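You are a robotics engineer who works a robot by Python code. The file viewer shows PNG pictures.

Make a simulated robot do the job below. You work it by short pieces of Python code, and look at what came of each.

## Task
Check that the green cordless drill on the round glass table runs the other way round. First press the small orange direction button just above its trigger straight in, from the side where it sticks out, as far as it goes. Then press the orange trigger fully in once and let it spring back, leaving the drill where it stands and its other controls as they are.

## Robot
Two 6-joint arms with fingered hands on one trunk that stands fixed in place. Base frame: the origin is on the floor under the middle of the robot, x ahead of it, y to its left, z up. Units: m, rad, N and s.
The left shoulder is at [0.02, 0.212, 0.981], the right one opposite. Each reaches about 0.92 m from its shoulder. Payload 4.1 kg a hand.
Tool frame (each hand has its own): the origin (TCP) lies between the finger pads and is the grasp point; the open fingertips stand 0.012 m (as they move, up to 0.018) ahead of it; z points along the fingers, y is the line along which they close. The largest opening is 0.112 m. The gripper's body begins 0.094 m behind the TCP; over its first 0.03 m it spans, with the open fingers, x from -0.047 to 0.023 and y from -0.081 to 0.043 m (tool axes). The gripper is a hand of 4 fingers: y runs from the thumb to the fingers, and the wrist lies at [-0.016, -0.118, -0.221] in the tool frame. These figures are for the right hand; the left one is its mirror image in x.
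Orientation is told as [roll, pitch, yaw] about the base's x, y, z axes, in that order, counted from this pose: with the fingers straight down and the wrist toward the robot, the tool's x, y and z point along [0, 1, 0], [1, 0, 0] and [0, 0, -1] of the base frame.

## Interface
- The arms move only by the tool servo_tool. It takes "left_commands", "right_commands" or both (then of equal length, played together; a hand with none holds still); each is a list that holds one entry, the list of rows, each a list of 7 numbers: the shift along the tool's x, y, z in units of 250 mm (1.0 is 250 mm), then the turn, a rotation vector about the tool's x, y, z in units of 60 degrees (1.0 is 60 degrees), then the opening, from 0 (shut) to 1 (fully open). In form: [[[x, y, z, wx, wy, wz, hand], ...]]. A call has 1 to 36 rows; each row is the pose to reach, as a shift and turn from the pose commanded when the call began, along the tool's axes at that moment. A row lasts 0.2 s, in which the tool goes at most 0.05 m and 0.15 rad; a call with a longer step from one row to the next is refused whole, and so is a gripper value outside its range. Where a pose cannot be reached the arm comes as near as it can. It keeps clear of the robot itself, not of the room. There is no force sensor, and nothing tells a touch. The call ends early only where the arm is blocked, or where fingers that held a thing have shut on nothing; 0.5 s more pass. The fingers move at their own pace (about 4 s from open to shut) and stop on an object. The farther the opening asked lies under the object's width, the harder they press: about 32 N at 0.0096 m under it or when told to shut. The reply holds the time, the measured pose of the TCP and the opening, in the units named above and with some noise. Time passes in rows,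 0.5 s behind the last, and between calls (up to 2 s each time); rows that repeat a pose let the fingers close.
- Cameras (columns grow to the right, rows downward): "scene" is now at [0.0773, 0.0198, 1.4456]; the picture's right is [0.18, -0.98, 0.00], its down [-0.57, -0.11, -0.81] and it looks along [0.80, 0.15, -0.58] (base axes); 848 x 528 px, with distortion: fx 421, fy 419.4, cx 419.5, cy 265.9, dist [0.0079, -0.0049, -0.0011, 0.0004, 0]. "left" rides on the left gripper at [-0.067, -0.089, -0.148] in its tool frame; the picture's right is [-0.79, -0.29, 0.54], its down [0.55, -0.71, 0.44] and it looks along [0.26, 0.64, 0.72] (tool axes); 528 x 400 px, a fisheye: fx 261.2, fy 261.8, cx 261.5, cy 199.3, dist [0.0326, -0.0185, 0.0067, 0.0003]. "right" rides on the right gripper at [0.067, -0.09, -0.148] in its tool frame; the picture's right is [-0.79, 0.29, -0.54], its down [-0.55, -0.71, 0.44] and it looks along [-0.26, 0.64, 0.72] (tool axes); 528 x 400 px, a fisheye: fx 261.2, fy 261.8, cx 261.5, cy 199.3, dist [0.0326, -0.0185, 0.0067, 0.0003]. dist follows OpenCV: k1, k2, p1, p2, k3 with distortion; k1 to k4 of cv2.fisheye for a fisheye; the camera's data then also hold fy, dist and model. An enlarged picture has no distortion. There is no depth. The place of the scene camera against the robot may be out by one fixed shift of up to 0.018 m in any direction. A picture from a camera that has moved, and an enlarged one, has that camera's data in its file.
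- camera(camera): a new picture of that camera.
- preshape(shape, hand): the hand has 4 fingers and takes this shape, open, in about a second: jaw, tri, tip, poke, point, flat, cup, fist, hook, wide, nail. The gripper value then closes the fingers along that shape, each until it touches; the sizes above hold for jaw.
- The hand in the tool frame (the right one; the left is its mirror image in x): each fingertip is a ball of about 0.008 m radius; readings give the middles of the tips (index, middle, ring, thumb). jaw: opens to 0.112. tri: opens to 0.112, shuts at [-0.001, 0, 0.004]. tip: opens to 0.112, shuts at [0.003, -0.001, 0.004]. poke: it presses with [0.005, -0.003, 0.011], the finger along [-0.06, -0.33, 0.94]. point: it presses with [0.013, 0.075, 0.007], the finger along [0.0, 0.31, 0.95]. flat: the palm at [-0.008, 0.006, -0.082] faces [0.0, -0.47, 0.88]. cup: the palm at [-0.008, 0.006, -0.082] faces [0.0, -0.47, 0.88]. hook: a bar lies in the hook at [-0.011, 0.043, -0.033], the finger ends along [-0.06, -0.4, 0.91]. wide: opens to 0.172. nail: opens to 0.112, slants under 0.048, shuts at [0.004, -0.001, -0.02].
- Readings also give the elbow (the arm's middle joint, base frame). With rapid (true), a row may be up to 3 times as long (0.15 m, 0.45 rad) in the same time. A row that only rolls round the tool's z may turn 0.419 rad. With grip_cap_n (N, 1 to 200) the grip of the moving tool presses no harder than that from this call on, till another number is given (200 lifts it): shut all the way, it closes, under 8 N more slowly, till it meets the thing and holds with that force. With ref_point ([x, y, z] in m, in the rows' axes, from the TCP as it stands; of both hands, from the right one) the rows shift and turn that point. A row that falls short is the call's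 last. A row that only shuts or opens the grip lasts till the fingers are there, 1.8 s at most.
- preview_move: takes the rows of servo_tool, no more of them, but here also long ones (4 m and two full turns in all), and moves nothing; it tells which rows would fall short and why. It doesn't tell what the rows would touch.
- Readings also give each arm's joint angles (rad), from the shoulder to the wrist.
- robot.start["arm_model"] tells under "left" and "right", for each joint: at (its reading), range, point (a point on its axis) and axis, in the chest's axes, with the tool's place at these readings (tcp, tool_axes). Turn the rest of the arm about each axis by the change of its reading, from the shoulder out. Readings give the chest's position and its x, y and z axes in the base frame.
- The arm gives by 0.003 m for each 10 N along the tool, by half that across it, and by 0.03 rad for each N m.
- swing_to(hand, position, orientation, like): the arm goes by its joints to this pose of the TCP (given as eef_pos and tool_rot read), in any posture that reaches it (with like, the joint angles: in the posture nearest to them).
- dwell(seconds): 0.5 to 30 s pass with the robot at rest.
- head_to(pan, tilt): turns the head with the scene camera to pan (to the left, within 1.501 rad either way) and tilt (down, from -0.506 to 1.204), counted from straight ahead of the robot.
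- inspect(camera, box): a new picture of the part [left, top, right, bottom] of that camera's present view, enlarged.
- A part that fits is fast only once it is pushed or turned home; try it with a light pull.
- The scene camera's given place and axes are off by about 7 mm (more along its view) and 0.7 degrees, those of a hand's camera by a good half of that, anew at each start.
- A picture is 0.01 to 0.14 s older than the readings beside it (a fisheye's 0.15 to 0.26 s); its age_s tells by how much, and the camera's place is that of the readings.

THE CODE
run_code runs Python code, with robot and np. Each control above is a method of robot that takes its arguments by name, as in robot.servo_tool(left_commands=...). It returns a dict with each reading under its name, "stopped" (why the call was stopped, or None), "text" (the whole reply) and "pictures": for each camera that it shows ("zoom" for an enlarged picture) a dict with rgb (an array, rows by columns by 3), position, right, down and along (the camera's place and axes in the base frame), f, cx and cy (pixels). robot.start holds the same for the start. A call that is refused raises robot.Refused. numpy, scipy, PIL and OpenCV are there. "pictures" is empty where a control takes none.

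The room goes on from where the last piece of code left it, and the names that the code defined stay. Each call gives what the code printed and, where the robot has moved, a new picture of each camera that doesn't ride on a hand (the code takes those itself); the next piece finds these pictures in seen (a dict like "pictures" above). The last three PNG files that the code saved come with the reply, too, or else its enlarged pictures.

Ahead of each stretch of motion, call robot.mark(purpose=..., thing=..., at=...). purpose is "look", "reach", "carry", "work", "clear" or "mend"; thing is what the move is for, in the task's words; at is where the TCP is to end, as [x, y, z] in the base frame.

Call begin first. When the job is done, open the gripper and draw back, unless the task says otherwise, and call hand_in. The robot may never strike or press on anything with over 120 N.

Request:
begin()

```text
The code runs in /workdir/runs/start0.
t: 0.0
left_eef_pos: [0.4221, 0.5037, 1.0282]
left_tool_rot: [0.001, 0.0, 0.461]
left_finger_gap: 0.1114
left_shape: jaw
left_fingertips: [[-0.012, 0.0629, 0.0039], [0.0108, 0.064, 0.0036], [0.0336, 0.0636, 0.0008], [0.0001, -0.0636, 0.0019]]
left_joint angles: [0.326, -0.014, 0.0, 1.969, -0.74, 0.503, 0.559]
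left_elbow: [0.0497, 0.3475, 1.3288]
right_eef_pos: [0.5291, 0.0002, 1.0254]
right_tool_rot: [0.001, 0.0, 0.46]
right_finger_gap: 0.1115
right_shape: jaw
right_fingertips: [[0.0117, 0.0631, 0.0049], [-0.0115, 0.0647, 0.004], [-0.0337, 0.0638, -0.0002], [0.0, -0.064, 0.0014]]
right_joint angles: [-0.607, 0.468, 0.0, 1.784, -0.703, 0.529, 0.593]
right_elbow: [0.1837, -0.2117, 1.3186]
chest position: [0.0004, -0.0007, 0.9809]
chest axes: [[1.0, 0.0, 0.0], [0.0, 1.0, 0.0], [0.0, 0.0, 1.0]]
head pan, tilt: [0.183, 0.62]
at 0 s; pictures: scene
```

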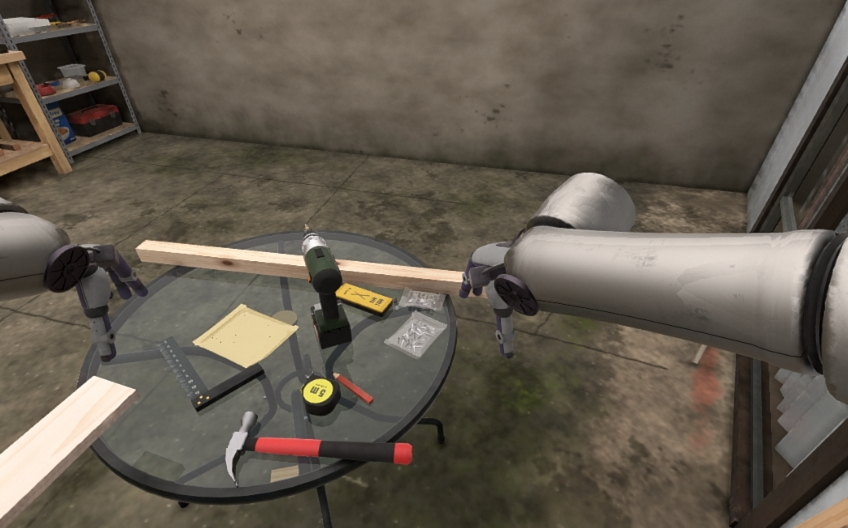

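```python
from PIL import Image
import json
def save(p,n,scale=1):
    im=Image.fromarray(p['rgb'])
    if scale!=1: im=im.resize((int(im.width*scale),int(im.height*scale)),Image.LANCZOS)
    im.save(n)
def meta(p): return {k:(np.round(v,4).tolist() if isinstance(v,(list,np.ndarray)) else v) for k,v in p.items() if k!='rgb'}
print({k:v for k,v in robot.start.items() if k not in('pictures',)})
r=robot.inspect(camera='scene',box=[260,215,400,355]); z0=r['pictures']['zoom']; save(z0,'z0.png'); print(meta(z0), z0['rgb'].shape)
L0=robot.camera(camera='left')['pictures']['left']; R0=robot.camera(camera='right')['pictures']['right']
save(L0,'l0.png',2); save(R0,'r0.png',2); print(meta(L0)); print(meta(R0))
S0=robot.start['pictures']['scene']; print(meta(S0))
```

```text
{'stopped': None, 'text': 't: 0.0\nleft_eef_pos: [0.4221, 0.5037, 1.0282]\nleft_tool_rot: [0.001, 0.0, 0.461]\nleft_finger_gap: 0.1114\nleft_shape: jaw\nleft_fingertips: [[-0.012, 0.0629, 0.0039], [0.0108, 0.064, 0.0036], [0.0336, 0.0636, 0.0008], [0.0001, -0.0636, 0.0019]]\nleft_joint angles: [0.326, -0.014, 0.0, 1.969, -0.74, 0.503, 0.559]\nleft_elbow: [0.0497, 0.3475, 1.3288]\nright_eef_pos: [0.5291, 0.0002, 1.0254]\nright_tool_rot: [0.001, 0.0, 0.46]\nright_finger_gap: 0.1115\nright_shape: jaw\nright_fingertips: [[0.0117, 0.0631, 0.0049], [-0.0115, 0.0647, 0.004], [-0.0337, 0.0638, -0.0002], [0.0, -0.064, 0.0014]]\nright_joint angles: [-0.607, 0.468, 0.0, 1.784, -0.703, 0.529, 0.593]\nright_elbow: [0.1837, -0.2117, 1.3186]\nchest position: [0.0004, -0.0007, 0.9809]\nchest axes: [[1.0, 0.0, 0.0], [0.0, 1.0, 0.0], [0.0, 0.0, 1.0]]\nhead pan, tilt: [0.183, 0.62]', 't': 0.0, 'left_eef_pos': [0.4221, 0.5037, 1.0282], 'left_tool_rot': [0.001, 0.0, 0.461], 'left_finger_gap': 0.1114, 'left_shape': 'jaw', 'left_fingertips':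 [[-0.012, 0.0629, 0.0039], [0.0108, 0.064, 0.0036], [0.0336, 0.0636, 0.0008], [0.0001, -0.0636, 0.0019]], 'left_joint angles': [0.326, -0.014, 0.0, 1.969, -0.74, 0.503, 0.559], 'left_elbow': [0.0497, 0.3475, 1.3288], 'right_eef_pos': [0.5291, 0.0002, 1.0254], 'right_tool_rot': [0.001, 0.0, 0.46], 'right_finger_gap': 0.1115, 'right_shape': 'jaw', 'right_fingertips': [[0.0117, 0.0631, 0.0049], [-0.0115, 0.0647, 0.004], [-0.0337, 0.0638, -0.0002], [0.0, -0.064, 0.0014]], 'right_joint angles': [-0.607, 0.468, 0.0, 1.784, -0.703, 0.529, 0.593], 'right_elbow': [0.1837, -0.2117, 1.3186], 'chest position': [0.0004, -0.0007, 0.9809], 'chest axes': [[1.0, 0.0, 0.0], [0.0, 1.0, 0.0], [0.0, 0.0, 1.0]], 'head pan, tilt': [0.183, 0.62], 'arm_model': {'left': {'at': [0.3262, -0.01344, 0.0, 1.96891, -0.73915, 0.50231, 0.55868], 'range': [[-2.25147, 2.25147], [-1.46608, 2.05949], [0.0, 0.0], [0.03491, 2.56563], [-2.86234, 2.86234], [-2.00713, 2.00713], [-3.00197, 3.00197]], 'point': [[0.02, 0.1566, -0.1514], [0.02, 0.2119, 0.0], [0.0186, 0.2498, 0.1051], [0.0496, 0.3491, 0.3466], [0.1415, 0.3783, 0.336], [0.3093, 0.4663, 0.2692], [0.347, 0.485, 0.2133]], 'axis': [[0.0, 0.3429, 0.9394], [-0.3205, 0.8898, -0.3248], [0.0, 0.0, 0.0], [-0.3205, 0.8898, -0.3248], [-0.8781, -0.1504, 0.4543], [0.0026, 0.9478, 0.3188], [-0.5393, -0.2672, 0.7987]], 'slides': [False, False, False, False, False, False, False], 'tcp': [0.4225, 0.504, 0.0478], 'tool_axes': [[-0.4442, 0.8959, -0.0002], [0.896, 0.4442, 0.0], [0.0001, -0.0002, -1.0]]}, 'right': {'at': [-0.60685, 0.46688, 0.0, 1.78338, -0.70267, 0.52849, 0.59411], 'range': [[-2.25147, 2.25147], [-1.46608, 2.05949], [0.0, 0.0], [0.03491, 2.56563], [-2.86234, 2.86234], [-2.00713, 2.00713], [-3.00197, 3.00197]], 'point': [[0.02, -0.1566, -0.1514], [0.02, -0.2119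, 0.0], [0.0613, -0.2192, 0.1035], [0.1843, -0.2131, 0.336], [0.2604, -0.1538, 0.3276], [0.4305, -0.0671, 0.265], [0.4683, -0.0484, 0.2091]], 'axis': [[0.0, 0.3429, -0.9394], [-0.5703, 0.7716, 0.2817], [0.0, 0.0, 0.0], [-0.5703, 0.7716, 0.2817], [0.6389, 0.6322, -0.4383], [-0.7689, 0.5436, -0.3367], [0.539, 0.2676, -0.7987]], 'slides': [False, False, False, False, False, False, False], 'tcp': [0.5291, 0.0003, 0.0436], 'tool_axes': [[-0.4445, 0.8958, 0.0001], [0.8958, 0.4445, -0.0001], [-0.0001, 0.0001, -1.0]]}}}
{'position': [0.0773, 0.0198, 1.4456], 'right': [0.1822, -0.9833, 0.0], 'down': [-0.5706, -0.1057, -0.8144], 'along': [0.8007, 0.1484, -0.5804], 'f': 1577.3, 'cx': 759.1, 'cy': 191.3, 'age_s': 0.045} (527, 848, 3)
{'position': [0.3702, 0.4033, 1.1769], 'right': [0.097, -0.8369, -0.5387], 'down': [-0.8821, 0.1783, -0.436], 'along': [0.4609, 0.5175, -0.7209], 'f': 261.2, 'cx': 261.5, 'cy': 199.3, 'fy': 261.8, 'dist': [0.0326, -0.0185, 0.0067, 0.0003], 'model': 'fisheye', 'age_s': 0.227}
{'position': [0.4193, 0.0212, 1.1695], 'right': [0.6096, -0.5825, 0.5376], 'down': [-0.3899, -0.8109, -0.4364], 'along': [0.6901, 0.0565, -0.7216], 'f': 261.2, 'cx': 261.5, 'cy': 199.3, 'fy': 261.8, 'dist': [0.0326, -0.0185, 0.0067, 0.0003], 'model': 'fisheye', 'age_s': 0.209}
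{'position': [0.0773, 0.0198, 1.4456], 'right': [0.1822, -0.9833, 0.0], 'down': [-0.5706, -0.1057, -0.8144], 'along': [0.8007, 0.1484, -0.5804], 'f': 421.0, 'cx': 419.5, 'cy': 265.9, 'fy': 419.4, 'dist': [0.0079, -0.0049, -0.0011, 0.0004, 0.0], 'model': 'radial', 'age_s': 0.045}
at 0 s; pictures: z0.png, l0.png, r0.png
```

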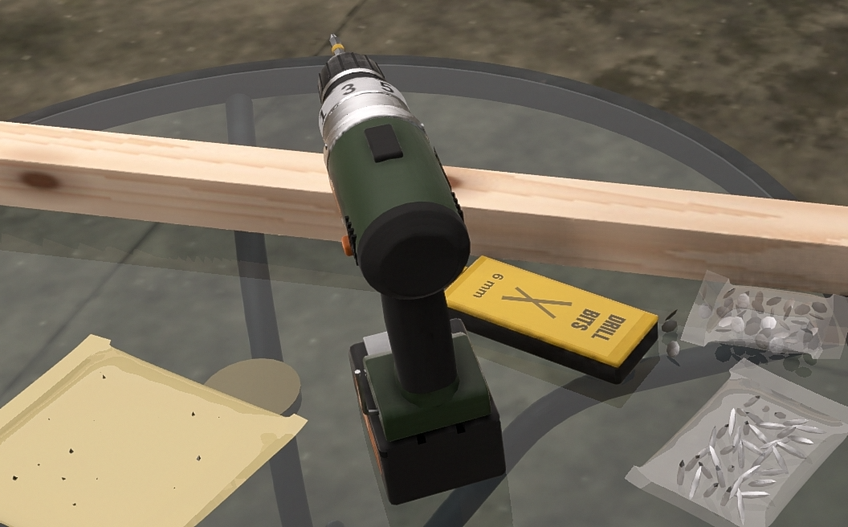

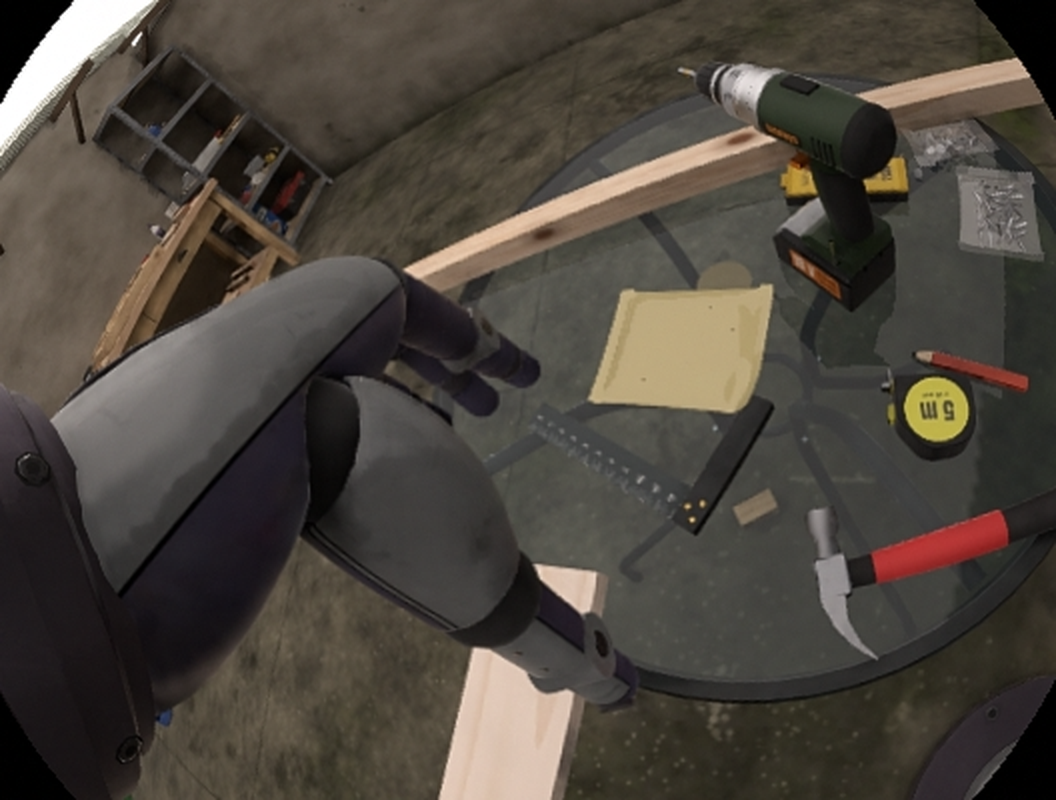

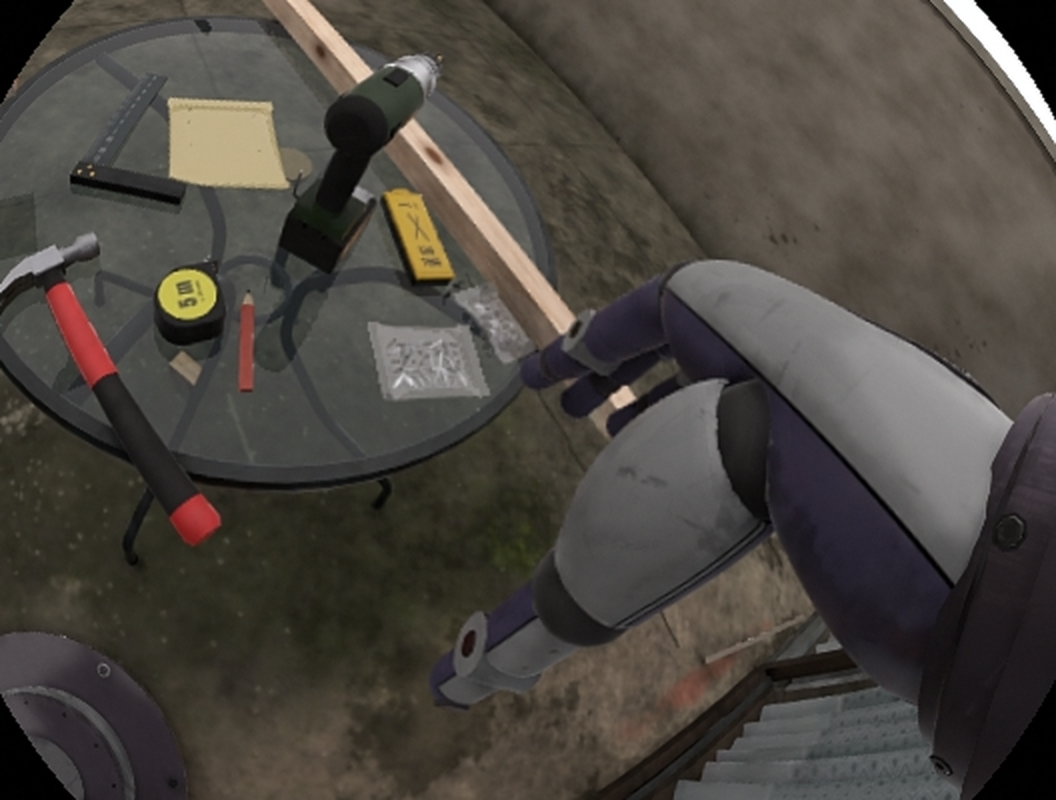

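```python
zl=robot.inspect(camera='left',box=[330,20,470,160])['pictures']['zoom']; save(zl,'zl.png',2); print(meta(zl), zl['rgb'].shape)
zr=robot.inspect(camera='right',box=[120,15,250,145])['pictures']['zoom']; save(zr,'zr.png',2); print(meta(zr), zr['rgb'].shape)
zs=robot.inspect(camera='scene',box=[280,245,370,315])['pictures']['zoom']; save(zs,'zs.png',1); print(meta(zs), zs['rgb'].shape)
```

```text
{'position': [0.3702, 0.4033, 1.1769], 'right': [0.097, -0.8369, -0.5387], 'down': [-0.8821, 0.1783, -0.436], 'along': [0.4609, 0.5175, -0.7209], 'f': 532.3, 'cx': -143.7, 'cy': 592.9, 'age_s': 0.227} (528, 528, 3)
{'position': [0.4193, 0.0212, 1.1695], 'right': [0.6096, -0.5825, 0.5376], 'down': [-0.3899, -0.8109, -0.4364], 'along': [0.6901, 0.0565, -0.7216], 'f': 717.4, 'cx': 540.9, 'cy': 678.5, 'age_s': 0.209} (528, 528, 3)
{'position': [0.0773, 0.0198, 1.4456], 'right': [0.1822, -0.9833, 0.0], 'down': [-0.5706, -0.1057, -0.8144], 'along': [0.8007, 0.1484, -0.5804], 'f': 3156.5, 'cx': 1132.2, 'cy': 157.1, 'age_s': 0.045} (527, 848, 3)
at 0 s; pictures: zl.png, zr.png, zs.png
```

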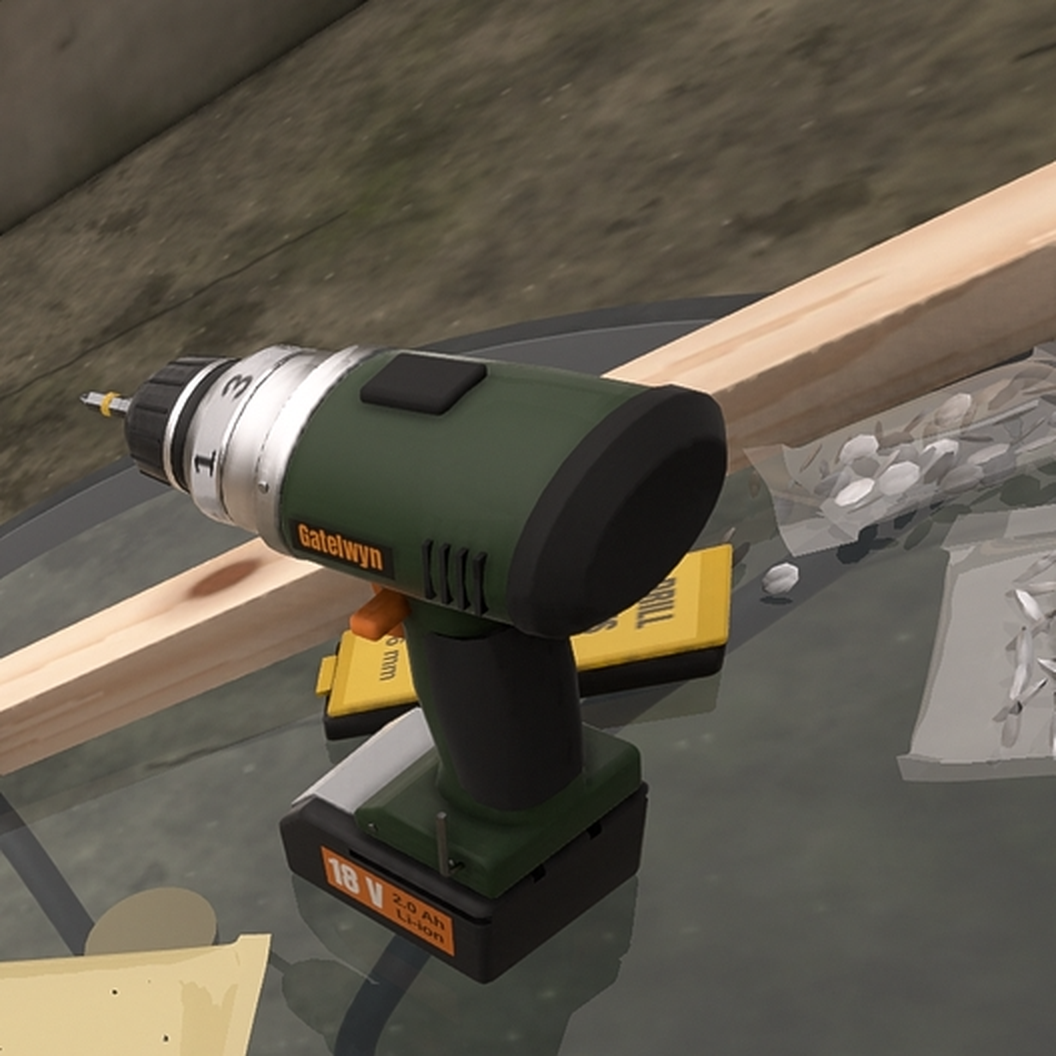

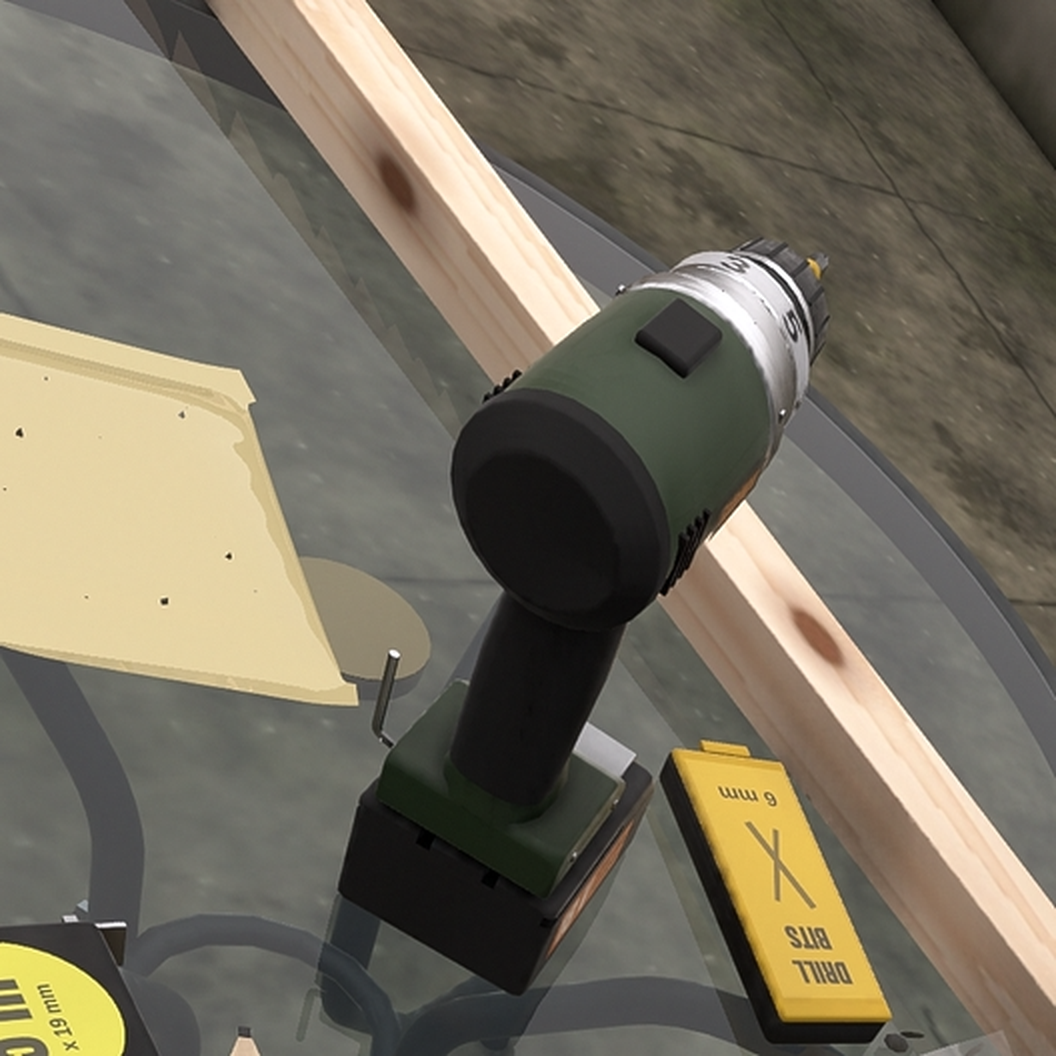

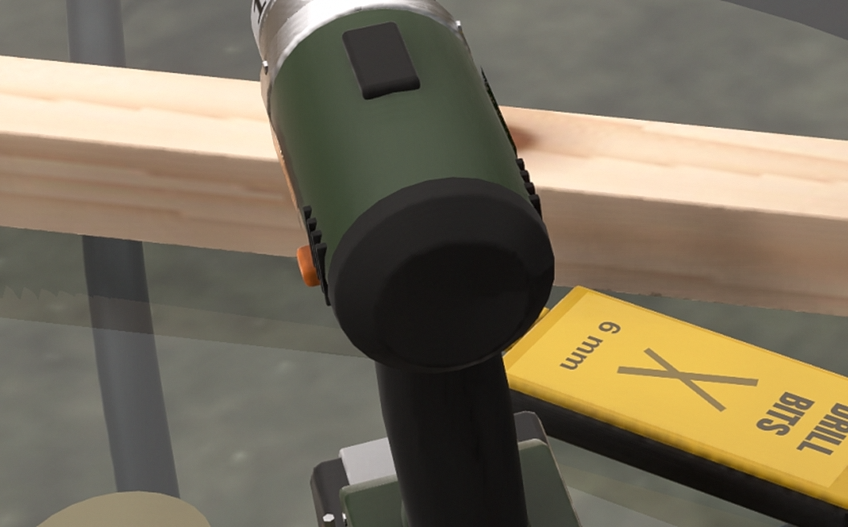

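```python
import cv2
from scipy.spatial.transform import Rotation as Rot
def ray(p,u,v):
    fx=p['f']; fy=p.get('fy',fx)
    K=np.array([[fx,0,p['cx']],[0,fy,p['cy']],[0,0,1.]])
    pt=np.array([[[u,v]]],float)
    m=p.get('model')
    if m=='fisheye': x,y=cv2.fisheye.undistortPoints(pt,K,np.array(p['dist'],float))[0,0]
    elif m: x,y=cv2.undistortPoints(pt,K,np.array(p['dist'],float))[0,0]
    else: x,y=(u-p['cx'])/fx,(v-p['cy'])/fy
    d=x*np.array(p['right'])+y*np.array(p['down'])+np.array(p['along'])
    return np.array(p['position'],float),d/np.linalg.norm(d)
def proj(p,X):
    X=np.atleast_2d(X)-np.array(p['position'])
    c=np.stack([X@np.array(p[k]) for k in('right','down','along')],1)
    fx=p['f']; fy=p.get('fy',fx)
    K=np.array([[fx,0,p['cx']],[0,fy,p['cy']],[0,0,1.]]); m=p.get('model')
    if m=='fisheye': return cv2.fisheye.projectPoints(c[None],np.zeros(3),np.zeros(3),K,np.array(p['dist'],float))[0][0]
    if m: return cv2.projectPoints(c,np.zeros(3),np.zeros(3),K,np.array(p['dist'],float))[0][:,0]
    return np.stack([c[:,0]/c[:,2]*fx+p['cx'],c[:,1]/c[:,2]*fy+p['cy']],1)
def tri(*obs):
    A=np.zeros((3,3));b=np.zeros(3);rs=[ray(*o) for o in obs]
    for o,d in rs:
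        M=np.eye(3)-np.outer(d,d);A+=M;b+=M@o
    X=np.linalg.solve(A,b)
    return X,[float(np.linalg.norm(np.cross(X-o,d))) for o,d in rs]
def onz(p,u,v,z):
    o,d=ray(p,u,v); return o+d*(z-o[2])/d[2]
F={'tip':[(zl,41,199),(zr,414,129),(z0,332,35)],
'gear':[(zl,212,189),(zr,339.5,166.5),(zs,381,56)],
'bRL':[(zl,243.5,491.5),(zr,169.5,445),(z0,392,505)],
'bRR':[(zl,320,434),(zr,261,498),(z0,506,474)],
'clip':[(zl,220.5,407.5),(zr,197,326.5),(z0,357,372)],
'btn':[(zl,182,312.5),(zs,303,265)],
'cap':[(zl,324,260),(zr,272,270),(zs,455,302)],
'screwL':[(zl,131.5,243.5),(zr,310,145),(zs,265,65)],
}
P={}
for k,o in F.items():
    X,e=tri(*o);P[k]=X;print(k,X.round(4),np.round(e,4), tri(*o[:2])[0].round(4))
print('bFL',onz(zl,144,435,P['bRL'][2]))
```

```text
tip [0.9063 0.4524 0.9128] [0.0097 0.0092 0.0187] [0.9002 0.4473 0.9064]
gear [0.7483 0.351  0.9477] [0.0076 0.0088 0.0162] [0.7454 0.3476 0.9407]
bRL [0.6797 0.3492 0.7334] [0.0068 0.0098 0.0146] [0.682  0.3476 0.7189]
bRR [0.7181 0.2912 0.7321] [0.0068 0.0092 0.0141] [0.7207 0.2887 0.7184]
clip [0.6894 0.3606 0.8285] [0.0069 0.0093 0.0153] [0.69   0.3584 0.8177]
btn [0.7132 0.373  0.9047] [0.0104 0.0104] [0.7132 0.373  0.9047]
cap [0.6874 0.3109 0.9164] [0.0048 0.0098 0.0144] [0.6865 0.3078 0.9087]
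screwL [0.7652 0.3952 0.9275] [0.0083 0.0087 0.0169] [0.7622 0.3917 0.9202]
bFL [0.75960691 0.40946926 0.73336009]
at 0 s; pictures: none, as the robot has not moved
```

```python
for k,o in F.items():
    print(k,tri(*o[:2]))
def Rtool(rpy):
    R0_=np.array([[0,1,0],[1,0,0],[0,0,-1.]]).T
    return Rot.from_euler('xyz',rpy).as_matrix()@R0_
st=robot.start
def tipsw(r,h): return np.array(r[h+'_eef_pos'])+np.array(r[h+'_fingertips'])@Rtool(r[h+'_tool_rot']).T
print(Rtool(st['left_tool_rot']).T)
def draw(p,pts,name,scale=1,rad=None,col=(0,255,0)):
    im=cv2.resize(p['rgb'],None,fx=scale,fy=scale,interpolation=cv2.INTER_CUBIC).copy()
    uv=proj(p,pts)
    for X,(u,v) in zip(np.atleast_2d(pts),uv):
        r_=3 if rad is None else int(rad*p['f']*scale/np.dot(X-p['position'],p['along']))
        cv2.circle(im,(int((u+.5)*scale),int((v+.5)*scale)),r_,col,1)
    Image.fromarray(im).save(name)
a=robot.inspect(camera='scene',box=[60,260,180,370])['pictures']['zoom']
b=robot.inspect(camera='scene',box=[430,260,550,370])['pictures']['zoom']
sa,sb=a,b
draw(a,tipsw(st,'left'),'a.png',1.5,0.008);draw(b,tipsw(st,'right'),'b.png',1.5,0.008)
print(proj(a,tipsw(st,'left'))*1.5,proj(b,tipsw(st,'right'))*1.5, a['f'],b['f'])
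```

```text
tip (array([0.90015568, 0.44725802, 0.9063809 ]), [0.00019278940265574071, 0.0001927894026560588])
gear (array([0.74539706, 0.3476383 , 0.9407196 ]), [0.0005889051425878868, 0.0005889051425880811])
bRL (array([0.68200488, 0.3476133 , 0.71891185]), [0.0005694182357709244, 0.00056941823577124])
bRR (array([0.72073867, 0.28874993, 0.71843616]), [0.0006099462730841272, 0.0006099462730842751])
clip (array([0.69003858, 0.35839823, 0.81770603]), [0.00011092255182088396, 0.00011092255182082491])
btn (array([0.71315278, 0.37303375, 0.90465825]), [0.010432376982292409, 0.010432376982292364])
cap (array([0.68652094, 0.30783187, 0.90868098]), [0.00206069144845036, 0.0020606914484503523])
screwL (array([0.76223888, 0.391705  , 0.92023699]), [0.00012866437604660178, 0.0001286643760464363])
[[-4.44843715e-01  8.95607654e-01  9.99999833e-04]
 [ 8.95608101e-01  4.44843937e-01  0.00000000e+00]
 [-4.44843863e-04  8.95607952e-04 -9.99999500e-01]]
[[818.20840495 313.36756301]
 [700.01512055 328.20696611]
 [573.0393725  338.79516433]
 [574.23460499 759.6637075 ]] [[469.51510515 305.8680412 ]
 [566.5849696  279.31796388]
 [663.95838012 249.37243761]
 [780.12205002 713.52230333]] 2009.1 2007.6
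at 0 s; pictures: a.png, b.png
```

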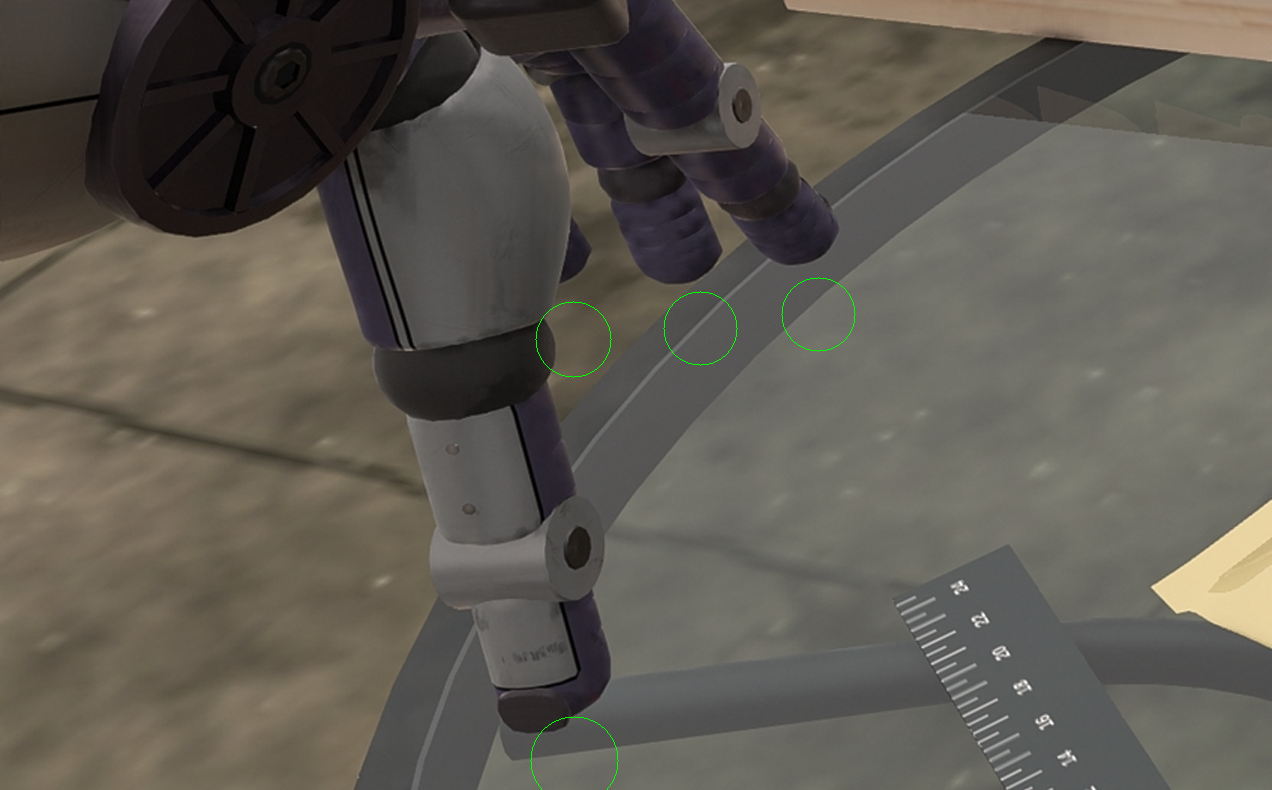

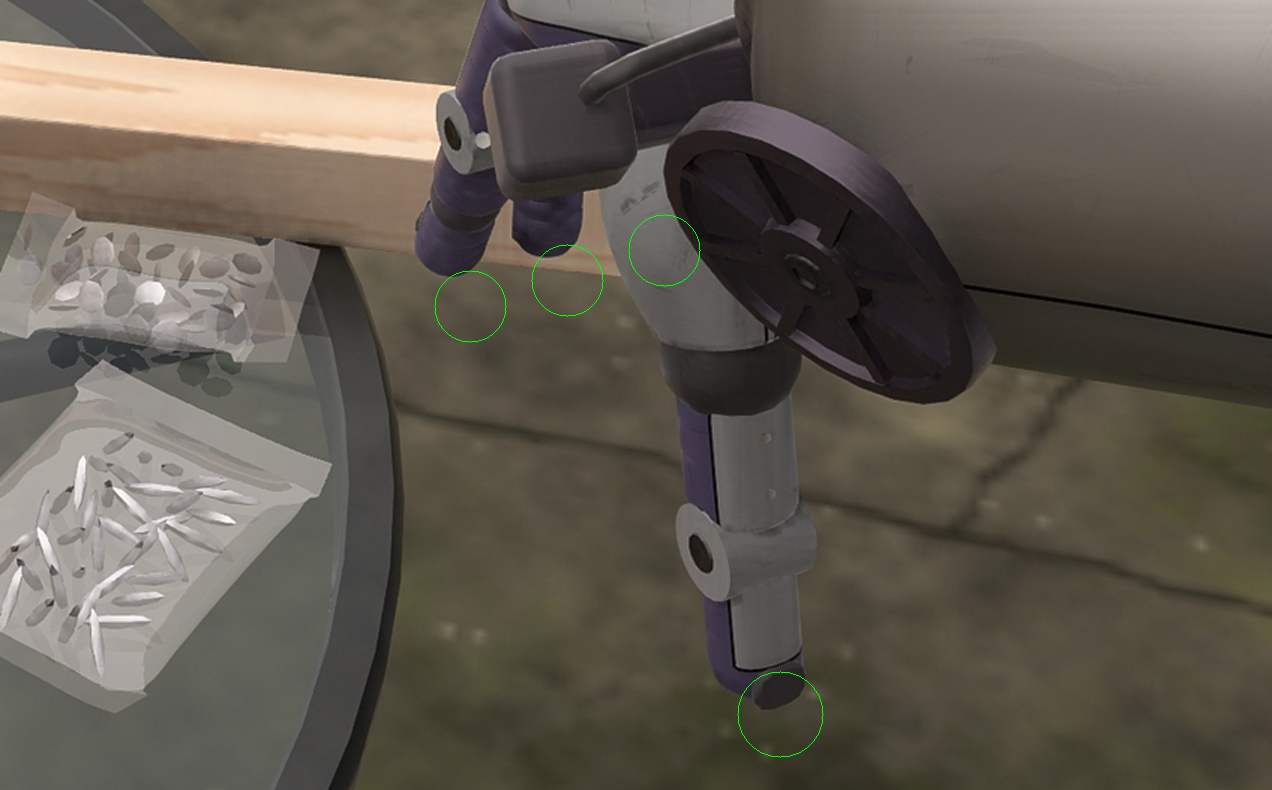

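```python
la=robot.inspect(camera='left',box=[190,150,400,370])['pictures']['zoom']
ra=robot.inspect(camera='right',box=[130,150,340,370])['pictures']['zoom']
draw(la,tipsw(st,'left'),'a.png',2,0.008);draw(ra,tipsw(st,'right'),'b.png',2,0.008)
print(proj(la,tipsw(st,'left'))*2,proj(ra,tipsw(st,'right'))*2, meta(la),meta(ra))
```

```text
[[323.13826305 152.48924155]
 [242.7089727  205.02333733]
 [160.54186267 255.15133147]
 [487.77849041 789.49071255]] [[708.71023497 153.92349238]
 [794.47274258 206.34884432]
 [880.53301824 255.80950789]
 [543.87088157 819.18267683]] {'position': [0.3702, 0.4033, 1.1769], 'right': [0.097, -0.8369, -0.5387], 'down': [-0.8821, 0.1783, -0.436], 'along': [0.4609, 0.5175, -0.7209], 'f': 501.5, 'cx': 173.3, 'cy': 104.7, 'age_s': 0.227} {'position': [0.4193, 0.0212, 1.1695], 'right': [0.6096, -0.5825, 0.5376], 'down': [-0.3899, -0.8109, -0.4364], 'along': [0.6901, 0.0565, -0.7216], 'f': 507.7, 'cx': 336.0, 'cy': 104.7, 'age_s': 0.209}
at 0 s; pictures: a.png, b.png
```

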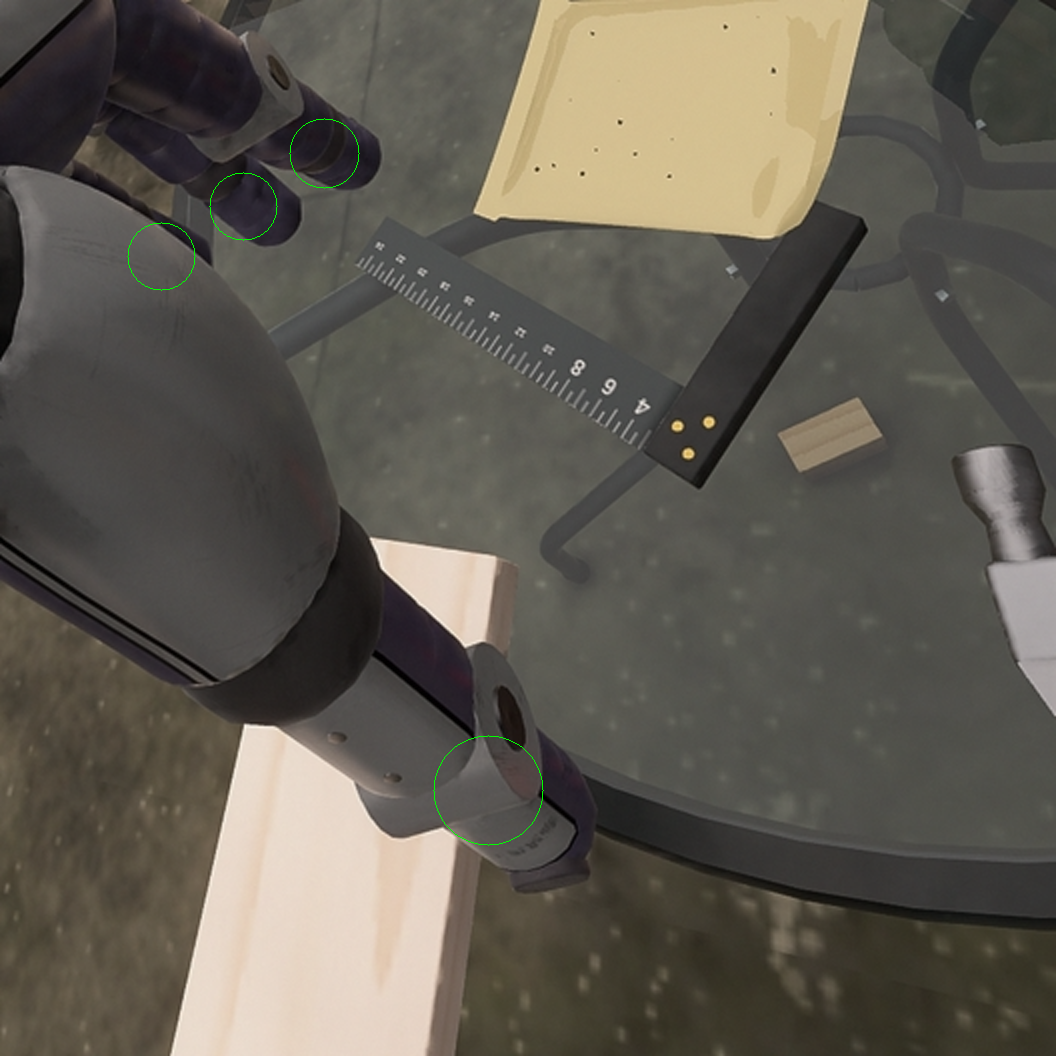

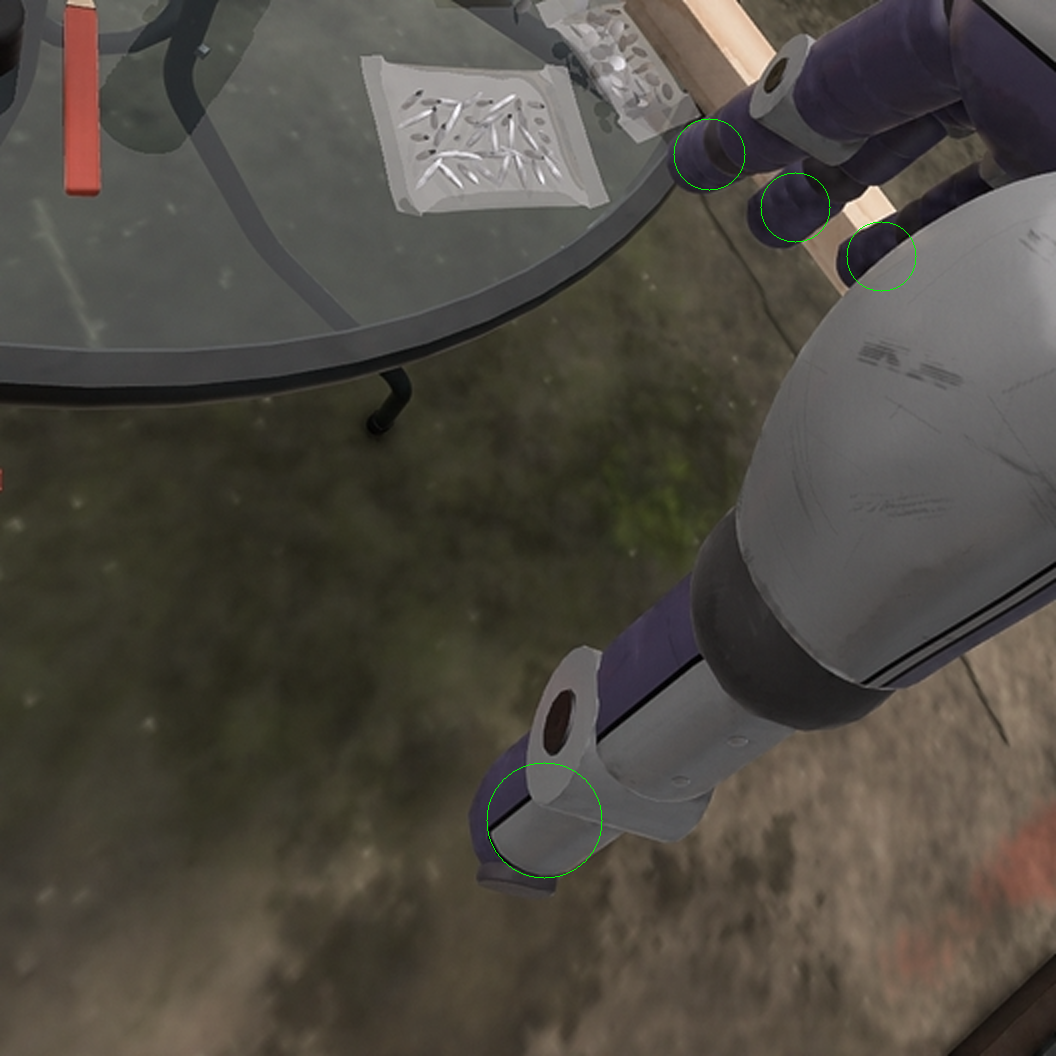

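```python
from scipy.optimize import least_squares
for p in (zl,la,L0): p['cam']='left'
for p in (zr,ra,R0): p['cam']='right'
for p in (z0,zs,sa,sb,S0): p['cam']='scene'
CAL={c:np.zeros(6) for c in('left','right','scene')}
def corr(p,cal=None):
    c=(cal or CAL)[p['cam']]
    M=np.array([p['right'],p['down'],p['along']]).T
    q=dict(p); q['position']=np.array(p['position'])+M@c[:3]
    M2=M@Rot.from_rotvec(c[3:]).as_matrix()
    q['right'],q['down'],q['along']=M2.T
    return q
tl,tr=tipsw(st,'left'),tipsw(st,'right')
KN=[(sa,796/1.5,224/1.5,tl[0],.0015),(sa,678/1.5,243/1.5,tl[1],.0015),(sa,560/1.5,672/1.5,tl[3],.002),
(sb,450/1.5,240/1.5,tr[0],.0015),(sb,547/1.5,220/1.5,tr[1],.0015),(sb,752/1.5,652/1.5,tr[3],.002),
(la,346/2,155/2,tl[0],.001),(la,266/2,210/2,tl[1],.001),(la,541/2,818/2,tl[3],.002),
(ra,704/2,158/2,tr[0],.001),(ra,783/2,212/2,tr[1],.001),(ra,528/2,822/2,tr[3],.002)]
FE={k:v for k,v in F.items() if k not in('cap',)}
def bundle(FE,KN,extra=None):
    names=list(FE)
    x0=np.concatenate([CAL['left'],CAL['right'],CAL['scene']]+[tri(*[(corr(o[0]),o[1],o[2]) for o in FE[k]])[0] for k in names])
    def res(x):
        cal={'left':x[:6],'right':x[6:12],'scene':x[12:18]}
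        X={k:x[18+3*i:21+3*i] for i,k in enumerate(names)}
        r=[x[:3]/.003,x[3:6]/.006,x[6:9]/.003,x[9:12]/.006,x[12:15]/.011,x[15:18]/.01]
        for k in names:
            for p,u,v in FE[k]:
                o,d=ray(corr(p,cal),u,v); r.append(np.cross(X[k]-o,d)/.0008)
        for p,u,v,Xk,s in KN:
            o,d=ray(corr(p,cal),u,v); r.append(np.cross(Xk-o,d)/s)
        if extra: r.append(extra(X))
        return np.concatenate(r)
    s=least_squares(res,x0,x_scale=0.01)
    x=s.x
    cov=np.linalg.inv(s.jac.T@s.jac); sd=np.sqrt(np.diag(cov))
    print('cost',s.cost,len(s.fun))
    return {'left':x[:6],'right':x[6:12],'scene':x[12:18]},{k:x[18+3*i:21+3*i] for i,k in enumerate(names)},{k:sd[18+3*i:21+3*i] for i,k in enumerate(names)}
CAL,P,SD=bundle(FE,KN,lambda X:np.array([(X['bRL'][2]-X['bRR'][2])/.001]))
for k in CAL: print(k,CAL[k].round(4))
for k in P: print(k,P[k].round(4),SD[k].round(4))
d=P['tip']-P['gear'];print(np.degrees(np.arctan2(d[1],d[0])));d=P['bRL']-P['bRR'];print(np.degrees(np.arctan2(d[1],d[0]))-90)
hd=np.radians(32.8)
O=(P['bRL']+P['bRR'])/2
D=Rot.from_euler('z',hd).as_matrix()
def toD(X): return (np.array(X)-O)@D
def toW(x): return O+np.array(x)@D.T
for k in P: print(k,toD(P[k]).round(4))
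print('cap',toD(tri(*[(corr(o[0]),o[1],o[2]) for o in F['cap']])[0]))
zl2=robot.inspect(camera='left',box=[380,55,440,115])['pictures']['zoom']; zl2['cam']='left'; save(zl2,'zl2.png',2)
```

```text
cost 8.360620074224201 115
left [-0.0041 -0.0009  0.0026  0.0002 -0.0065 -0.0007]
right [ 0.0017 -0.0007 -0.0017  0.0013  0.0009  0.0005]
scene [-0.0005  0.0055 -0.0001 -0.0135  0.0061 -0.0096]
tip [0.9106 0.4561 0.9043] [0.0056 0.0028 0.0036]
gear [0.7528 0.3541 0.9391] [0.0033 0.0016 0.0026]
bRL [0.6895 0.355  0.7114] [0.0033 0.0019 0.0043]
bRR [0.7288 0.2949 0.7111] [0.0036 0.0017 0.0044]
clip [0.6967 0.3654 0.8135] [0.0031 0.0018 0.0034]
btn [0.7331 0.3783 0.8771] [0.0036 0.0018 0.0033]
screwL [0.7698 0.3989 0.9184] [0.0036 0.0019 0.0028]
32.86880058844178
33.15084587510299
tip [0.2403 0.0011 0.193 ]
gear [0.0524 0.0009 0.2278]
bRL [-0.0002  0.0359  0.0002]
bRR [ 0.0002 -0.0359 -0.0002]
clip [0.0114 0.0408 0.1022]
btn [0.049  0.0319 0.1658]
screwL [0.091  0.0293 0.2072]
cap [-0.01987434 -0.00041232  0.1946262 ]
at 0 s; pictures: zl2.png
```

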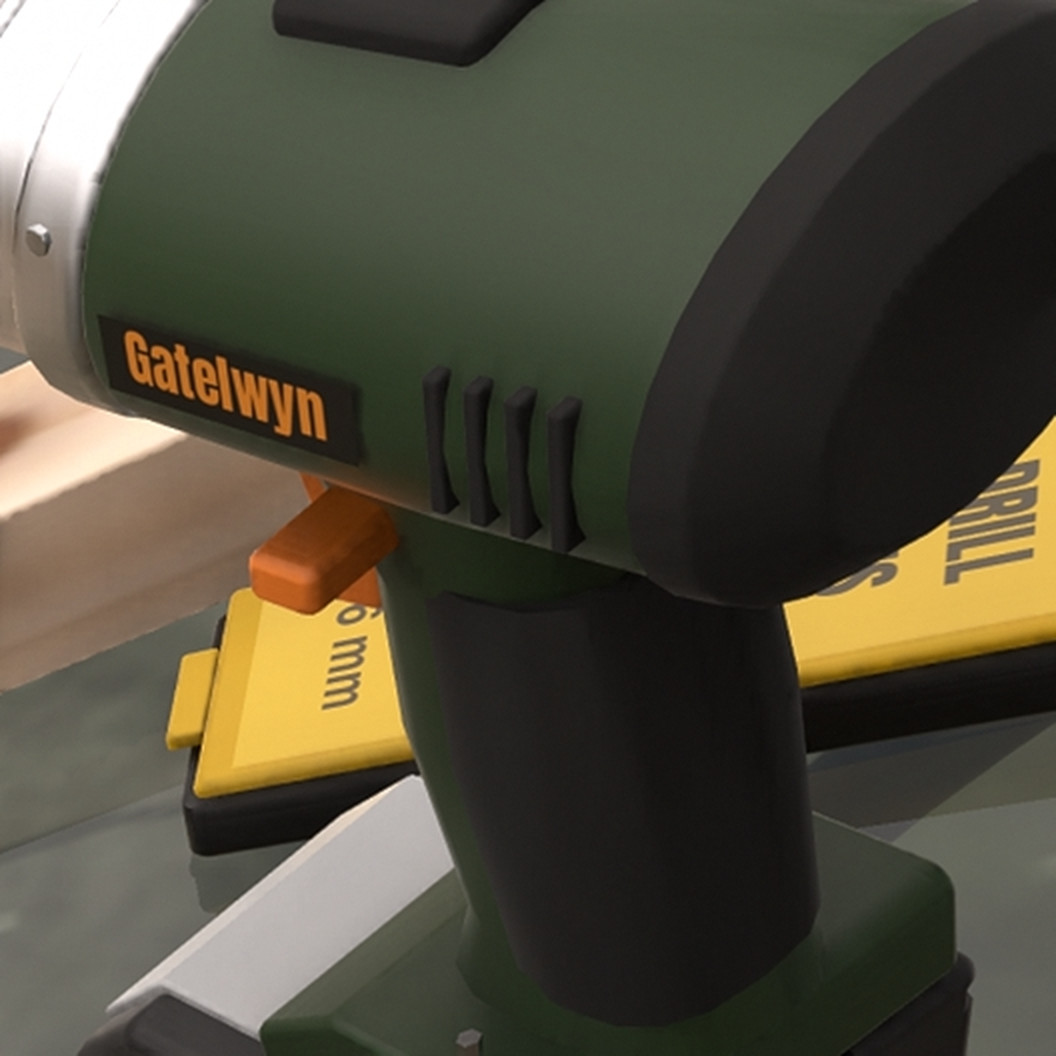

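```python
print('board corner',tri((corr(S0),135,390),(corr(L0),301,286)), tri((corr(S0),135,390),(corr(la),250,278)))
print('beam left end',onz(corr(S0),147,241,0.75),'beam knot',tri((corr(z0),40,180),(corr(zl),113,289),(corr(zr),198,91)))
print('hammer head',tri((corr(S0),249,415),(corr(L0),410,257),(corr(R0),47,121)))
AM=st['arm_model']; CH=np.array([0,0,0.981])
def fk(h,q):
    m=AM[h]; T=np.eye(4); pts=[]
    for i in range(7):
        p=np.array(m['point'][i]); a=np.array(m['axis'][i]); pts.append(T[:3,:3]@p+T[:3,3]+CH)
        if np.linalg.norm(a)<.5: continue
        R=Rot.from_rotvec(a/np.linalg.norm(a)*(q[i]-m['at'][i])).as_matrix()
        Ti=np.eye(4);Ti[:3,:3]=R;Ti[:3,3]=p-R@p;T=T@Ti
    return T[:3,:3]@np.array(m['tcp'])+T[:3,3]+CH,T[:3,:3]@np.array(m['tool_axes']).T,np.array(pts)
def ik(h,p,R,q0):
    idx=[0,1,3,4,5,6];rg=np.array(AM[h]['range'])[idx]
    def full(x): q=np.zeros(7);q[idx]=x;return q
    def res(x):
        pp,RR,_=fk(h,full(x));return np.r_[pp-p,0.3*Rot.from_matrix(RR.T@R).as_rotvec()]
    s=least_squares(res,np.clip(np.array(q0)[idx],rg[:,0]+1e-4,rg[:,1]-1e-4),bounds=(rg[:,0],rg[:,1]))
    return full(s.x),np.linalg.norm(s.fun)
def frame(f,x):
    f=np.array(f,float);f/=np.linalg.norm(f);x=np.array(x,float);x-=f*(x@f);x/=np.linalg.norm(x);return np.array([x,np.cross(f,x),f]).T
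fl=np.array([0.06,-0.33,0.94]); pk=np.array([-0.005,-0.003,0.011])
Rp=frame(-D[:,1],[0,0,-1])@frame(fl,[1,0,0]).T
pre=toW([0.052,0.031+0.06,0.163])-Rp@pk
print(Rp.T.round(3),pre)
def rows_for(p0,R0_,poses,g):
    out=[]
    for i,(p,R) in enumerate(poses):
        gi=g[i] if hasattr(g,'__len__') else g
        out.append([*(R0_.T@(p-p0)/0.25),*(Rot.from_matrix(R0_.T@R).as_rotvec()/(np.pi/3)),float(gi)])
    return [[[float(v) for v in r] for r in out]]
def line(p0,R0_,p1,R1,n,ease=True,bulge=np.zeros(3)):
    rv=Rot.from_matrix(R0_.T@R1).as_rotvec();o=[]
    for i in range(1,n+1):
        s=i/n
        if ease: s=s*s*(3-2*s)
        o.append((p0+(p1-p0)*s+bulge*4*s*(1-s),R0_@Rot.from_rotvec(rv*s).as_matrix()))
    return o
pL=np.array(AM['left']['tcp'])+CH; RL=Rtool([0,0,0.4603])
path=line(pL,RL,pre,Rp,18,bulge=np.array([0,0.015,0.015]))
q=np.array(st['left_joint angles'])
for p,R in path:
    q,e=ik('left',p,R,q);_,_,pts=fk('left',q);print(q.round(2),round(e,4),'elbow',pts[3].round(2),'wrist',pts[5].round(3),'tcpD',toD(p).round(3))
print(robot.preview_move(left_commands=rows_for(pL,RL,path,1))['text'])
```

```text
board corner (array([0.43100746, 0.56773884, 0.84342257]), [0.0014737849329130297, 0.0014737849329128883]) (array([0.43160894, 0.5698362 , 0.84173472]), [0.0008174993764104411, 0.0008174993764103961])
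beam left end [0.96418535 1.00145271 0.75      ] beam knot (array([0.66871042, 0.43431756, 0.95663847]), [0.06217927085408644, 0.02138827316727278, 0.04591875642841559])
hammer head (array([0.4899084 , 0.42055462, 0.72647881]), [0.0015715707121203167, 0.001201998890129889, 0.0013573421110449724])
[[ 0.033 -0.051 -0.998]
 [ 0.614  0.789 -0.02 ]
 [ 0.789 -0.612  0.057]] [0.69689407 0.43844895 0.86859337]
[ 0.33 -0.01  0.    1.96 -0.72  0.49  0.55] 0.0 elbow [0.05 0.35 1.33] wrist [0.31  0.468 1.249] tcpD [-0.142  0.304  0.317]
[ 0.34  0.01  0.    1.95 -0.67  0.47  0.52] 0.0 elbow [0.06 0.35 1.33] wrist [0.311 0.474 1.244] tcpD [-0.136  0.3    0.314]
[ 0.36  0.03  0.    1.92 -0.57  0.43  0.47] 0.0 elbow [0.06 0.35 1.32] wrist [0.314 0.483 1.236] tcpD [-0.127  0.294  0.31 ]
[ 0.38  0.06  0.    1.88 -0.42  0.38  0.39] 0.0 elbow [0.07 0.36 1.32] wrist [0.317 0.494 1.224] tcpD [-0.116  0.286  0.304]
[ 0.41  0.11  0.    1.82 -0.2   0.35  0.24] 0.0 elbow [0.09 0.37 1.31] wrist [0.321 0.505 1.207] tcpD [-0.102  0.275  0.296]
[0.45 0.16 0.   1.75 0.11 0.33 0.01] 0.0 elbow [0.11 0.37 1.31] wrist [0.326 0.516 1.186] tcpD [-0.087  0.263  0.288]
[ 0.5   0.22  0.    1.67  0.47  0.35 -0.26] 0.0 elbow [0.12 0.39 1.3 ] wrist [0.333 0.526 1.159] tcpD [-0.071  0.249  0.277]
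[ 0.56  0.29  0.    1.6   0.83  0.39 -0.53] 0.0 elbow [0.14 0.4  1.28] wrist [0.34  0.533 1.128] tcpD [-0.055  0.233  0.265]
[ 0.62  0.37  0.    1.56  1.16  0.45 -0.78] 0.0 elbow [0.16 0.42 1.26] wrist [0.35  0.537 1.093] tcpD [-0.038  0.217  0.252]
[ 0.67  0.45  0.    1.54  1.45  0.52 -0.98] 0.0 elbow [0.17 0.44 1.24] wrist [0.361 0.537 1.055] tcpD [-0.022  0.199  0.239]
[ 0.7   0.54  0.    1.53  1.69  0.61 -1.13] 0.0 elbow [0.19 0.45 1.21] wrist [0.374 0.533 1.016] tcpD [-0.007  0.182  0.225]
[ 0.72  0.64  0.    1.51  1.87  0.71 -1.23] 0.0 elbow [0.21 0.46 1.19] wrist [0.388 0.527 0.977] tcpD [0.007 0.165 0.21 ]
[ 0.72  0.73  0.    1.49  2.    0.8  -1.29] 0.0 elbow [0.23 0.47 1.16] wrist [0.403 0.517 0.941] tcpD [0.019 0.148 0.197]
[ 0.71  0.82  0.    1.46  2.11  0.88 -1.31] 0.0 elbow [0.24 0.47 1.13] wrist [0.417 0.507 0.908] tcpD [0.03  0.133 0.184]
[ 0.71  0.89  0.    1.43  2.18  0.95 -1.32] 0.0 elbow [0.26 0.47 1.1 ] wrist [0.43  0.497 0.881] tcpD [0.039 0.121 0.173]
[ 0.7   0.95  0.    1.39  2.24  0.99 -1.32] 0.0 elbow [0.27 0.47 1.09] wrist [0.441 0.488 0.86 ] tcpD [0.046 0.111 0.165]
[ 0.69  0.99  0.    1.37  2.27  1.02 -1.31] 0.0 elbow [0.28 0.47 1.07] wrist [0.448 0.482 0.847] tcpD [0.05  0.104 0.159]
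[ 0.69  1.    0.    1.36  2.28  1.03 -1.31] 0.0 elbow [0.28 0.47 1.07] wrist [0.45  0.48  0.842] tcpD [0.051 0.102 0.157]
every row is in reach
left fingertips at the last pose, as now bent (base frame): [[0.738, 0.486, 0.879], [0.74, 0.486, 0.856], [0.737, 0.487, 0.833], [0.659, 0.387, 0.87]]
at 0 s; pictures: scene
```

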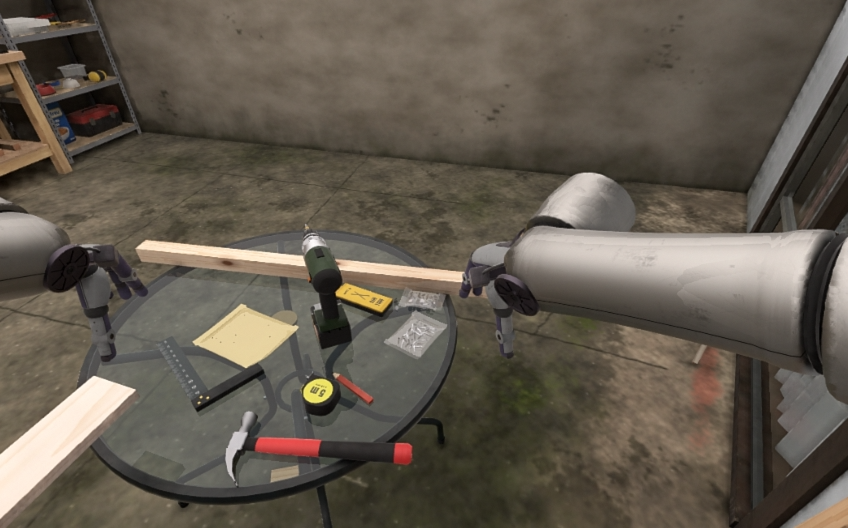

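```python
b1=robot.inspect(camera='scene',box=[0,350,240,528])['pictures']['zoom']; b1['cam']='scene'; save(b1,'a.png',1)
b2=robot.inspect(camera='left',box=[200,260,340,400])['pictures']['zoom']; b2['cam']='left'; save(b2,'b.png',1.5)
for uv in [(135,390),(97,377),(0,455),(0,510)]: print(uv,onz(corr(S0),*uv,0.842).round(3))
for uv in [(298,285),(269,282),(236,326),(220,399),(279,399)]: print(uv,onz(corr(L0),*uv,0.842).round(3))
```

```text
(135, 390) [0.431 0.57  0.842]
(97, 377) [0.443 0.654 0.842]
(0, 455) [0.291 0.681 0.842]
(0, 510) [0.227 0.608 0.842]
(298, 285) [0.434 0.572 0.842]
(269, 282) [0.439 0.621 0.842]
(236, 326) [0.367 0.674 0.842]
(220, 399) [0.243 0.688 0.842]
(279, 399) [0.269 0.586 0.842]
at 0 s; pictures: a.png, b.png
```

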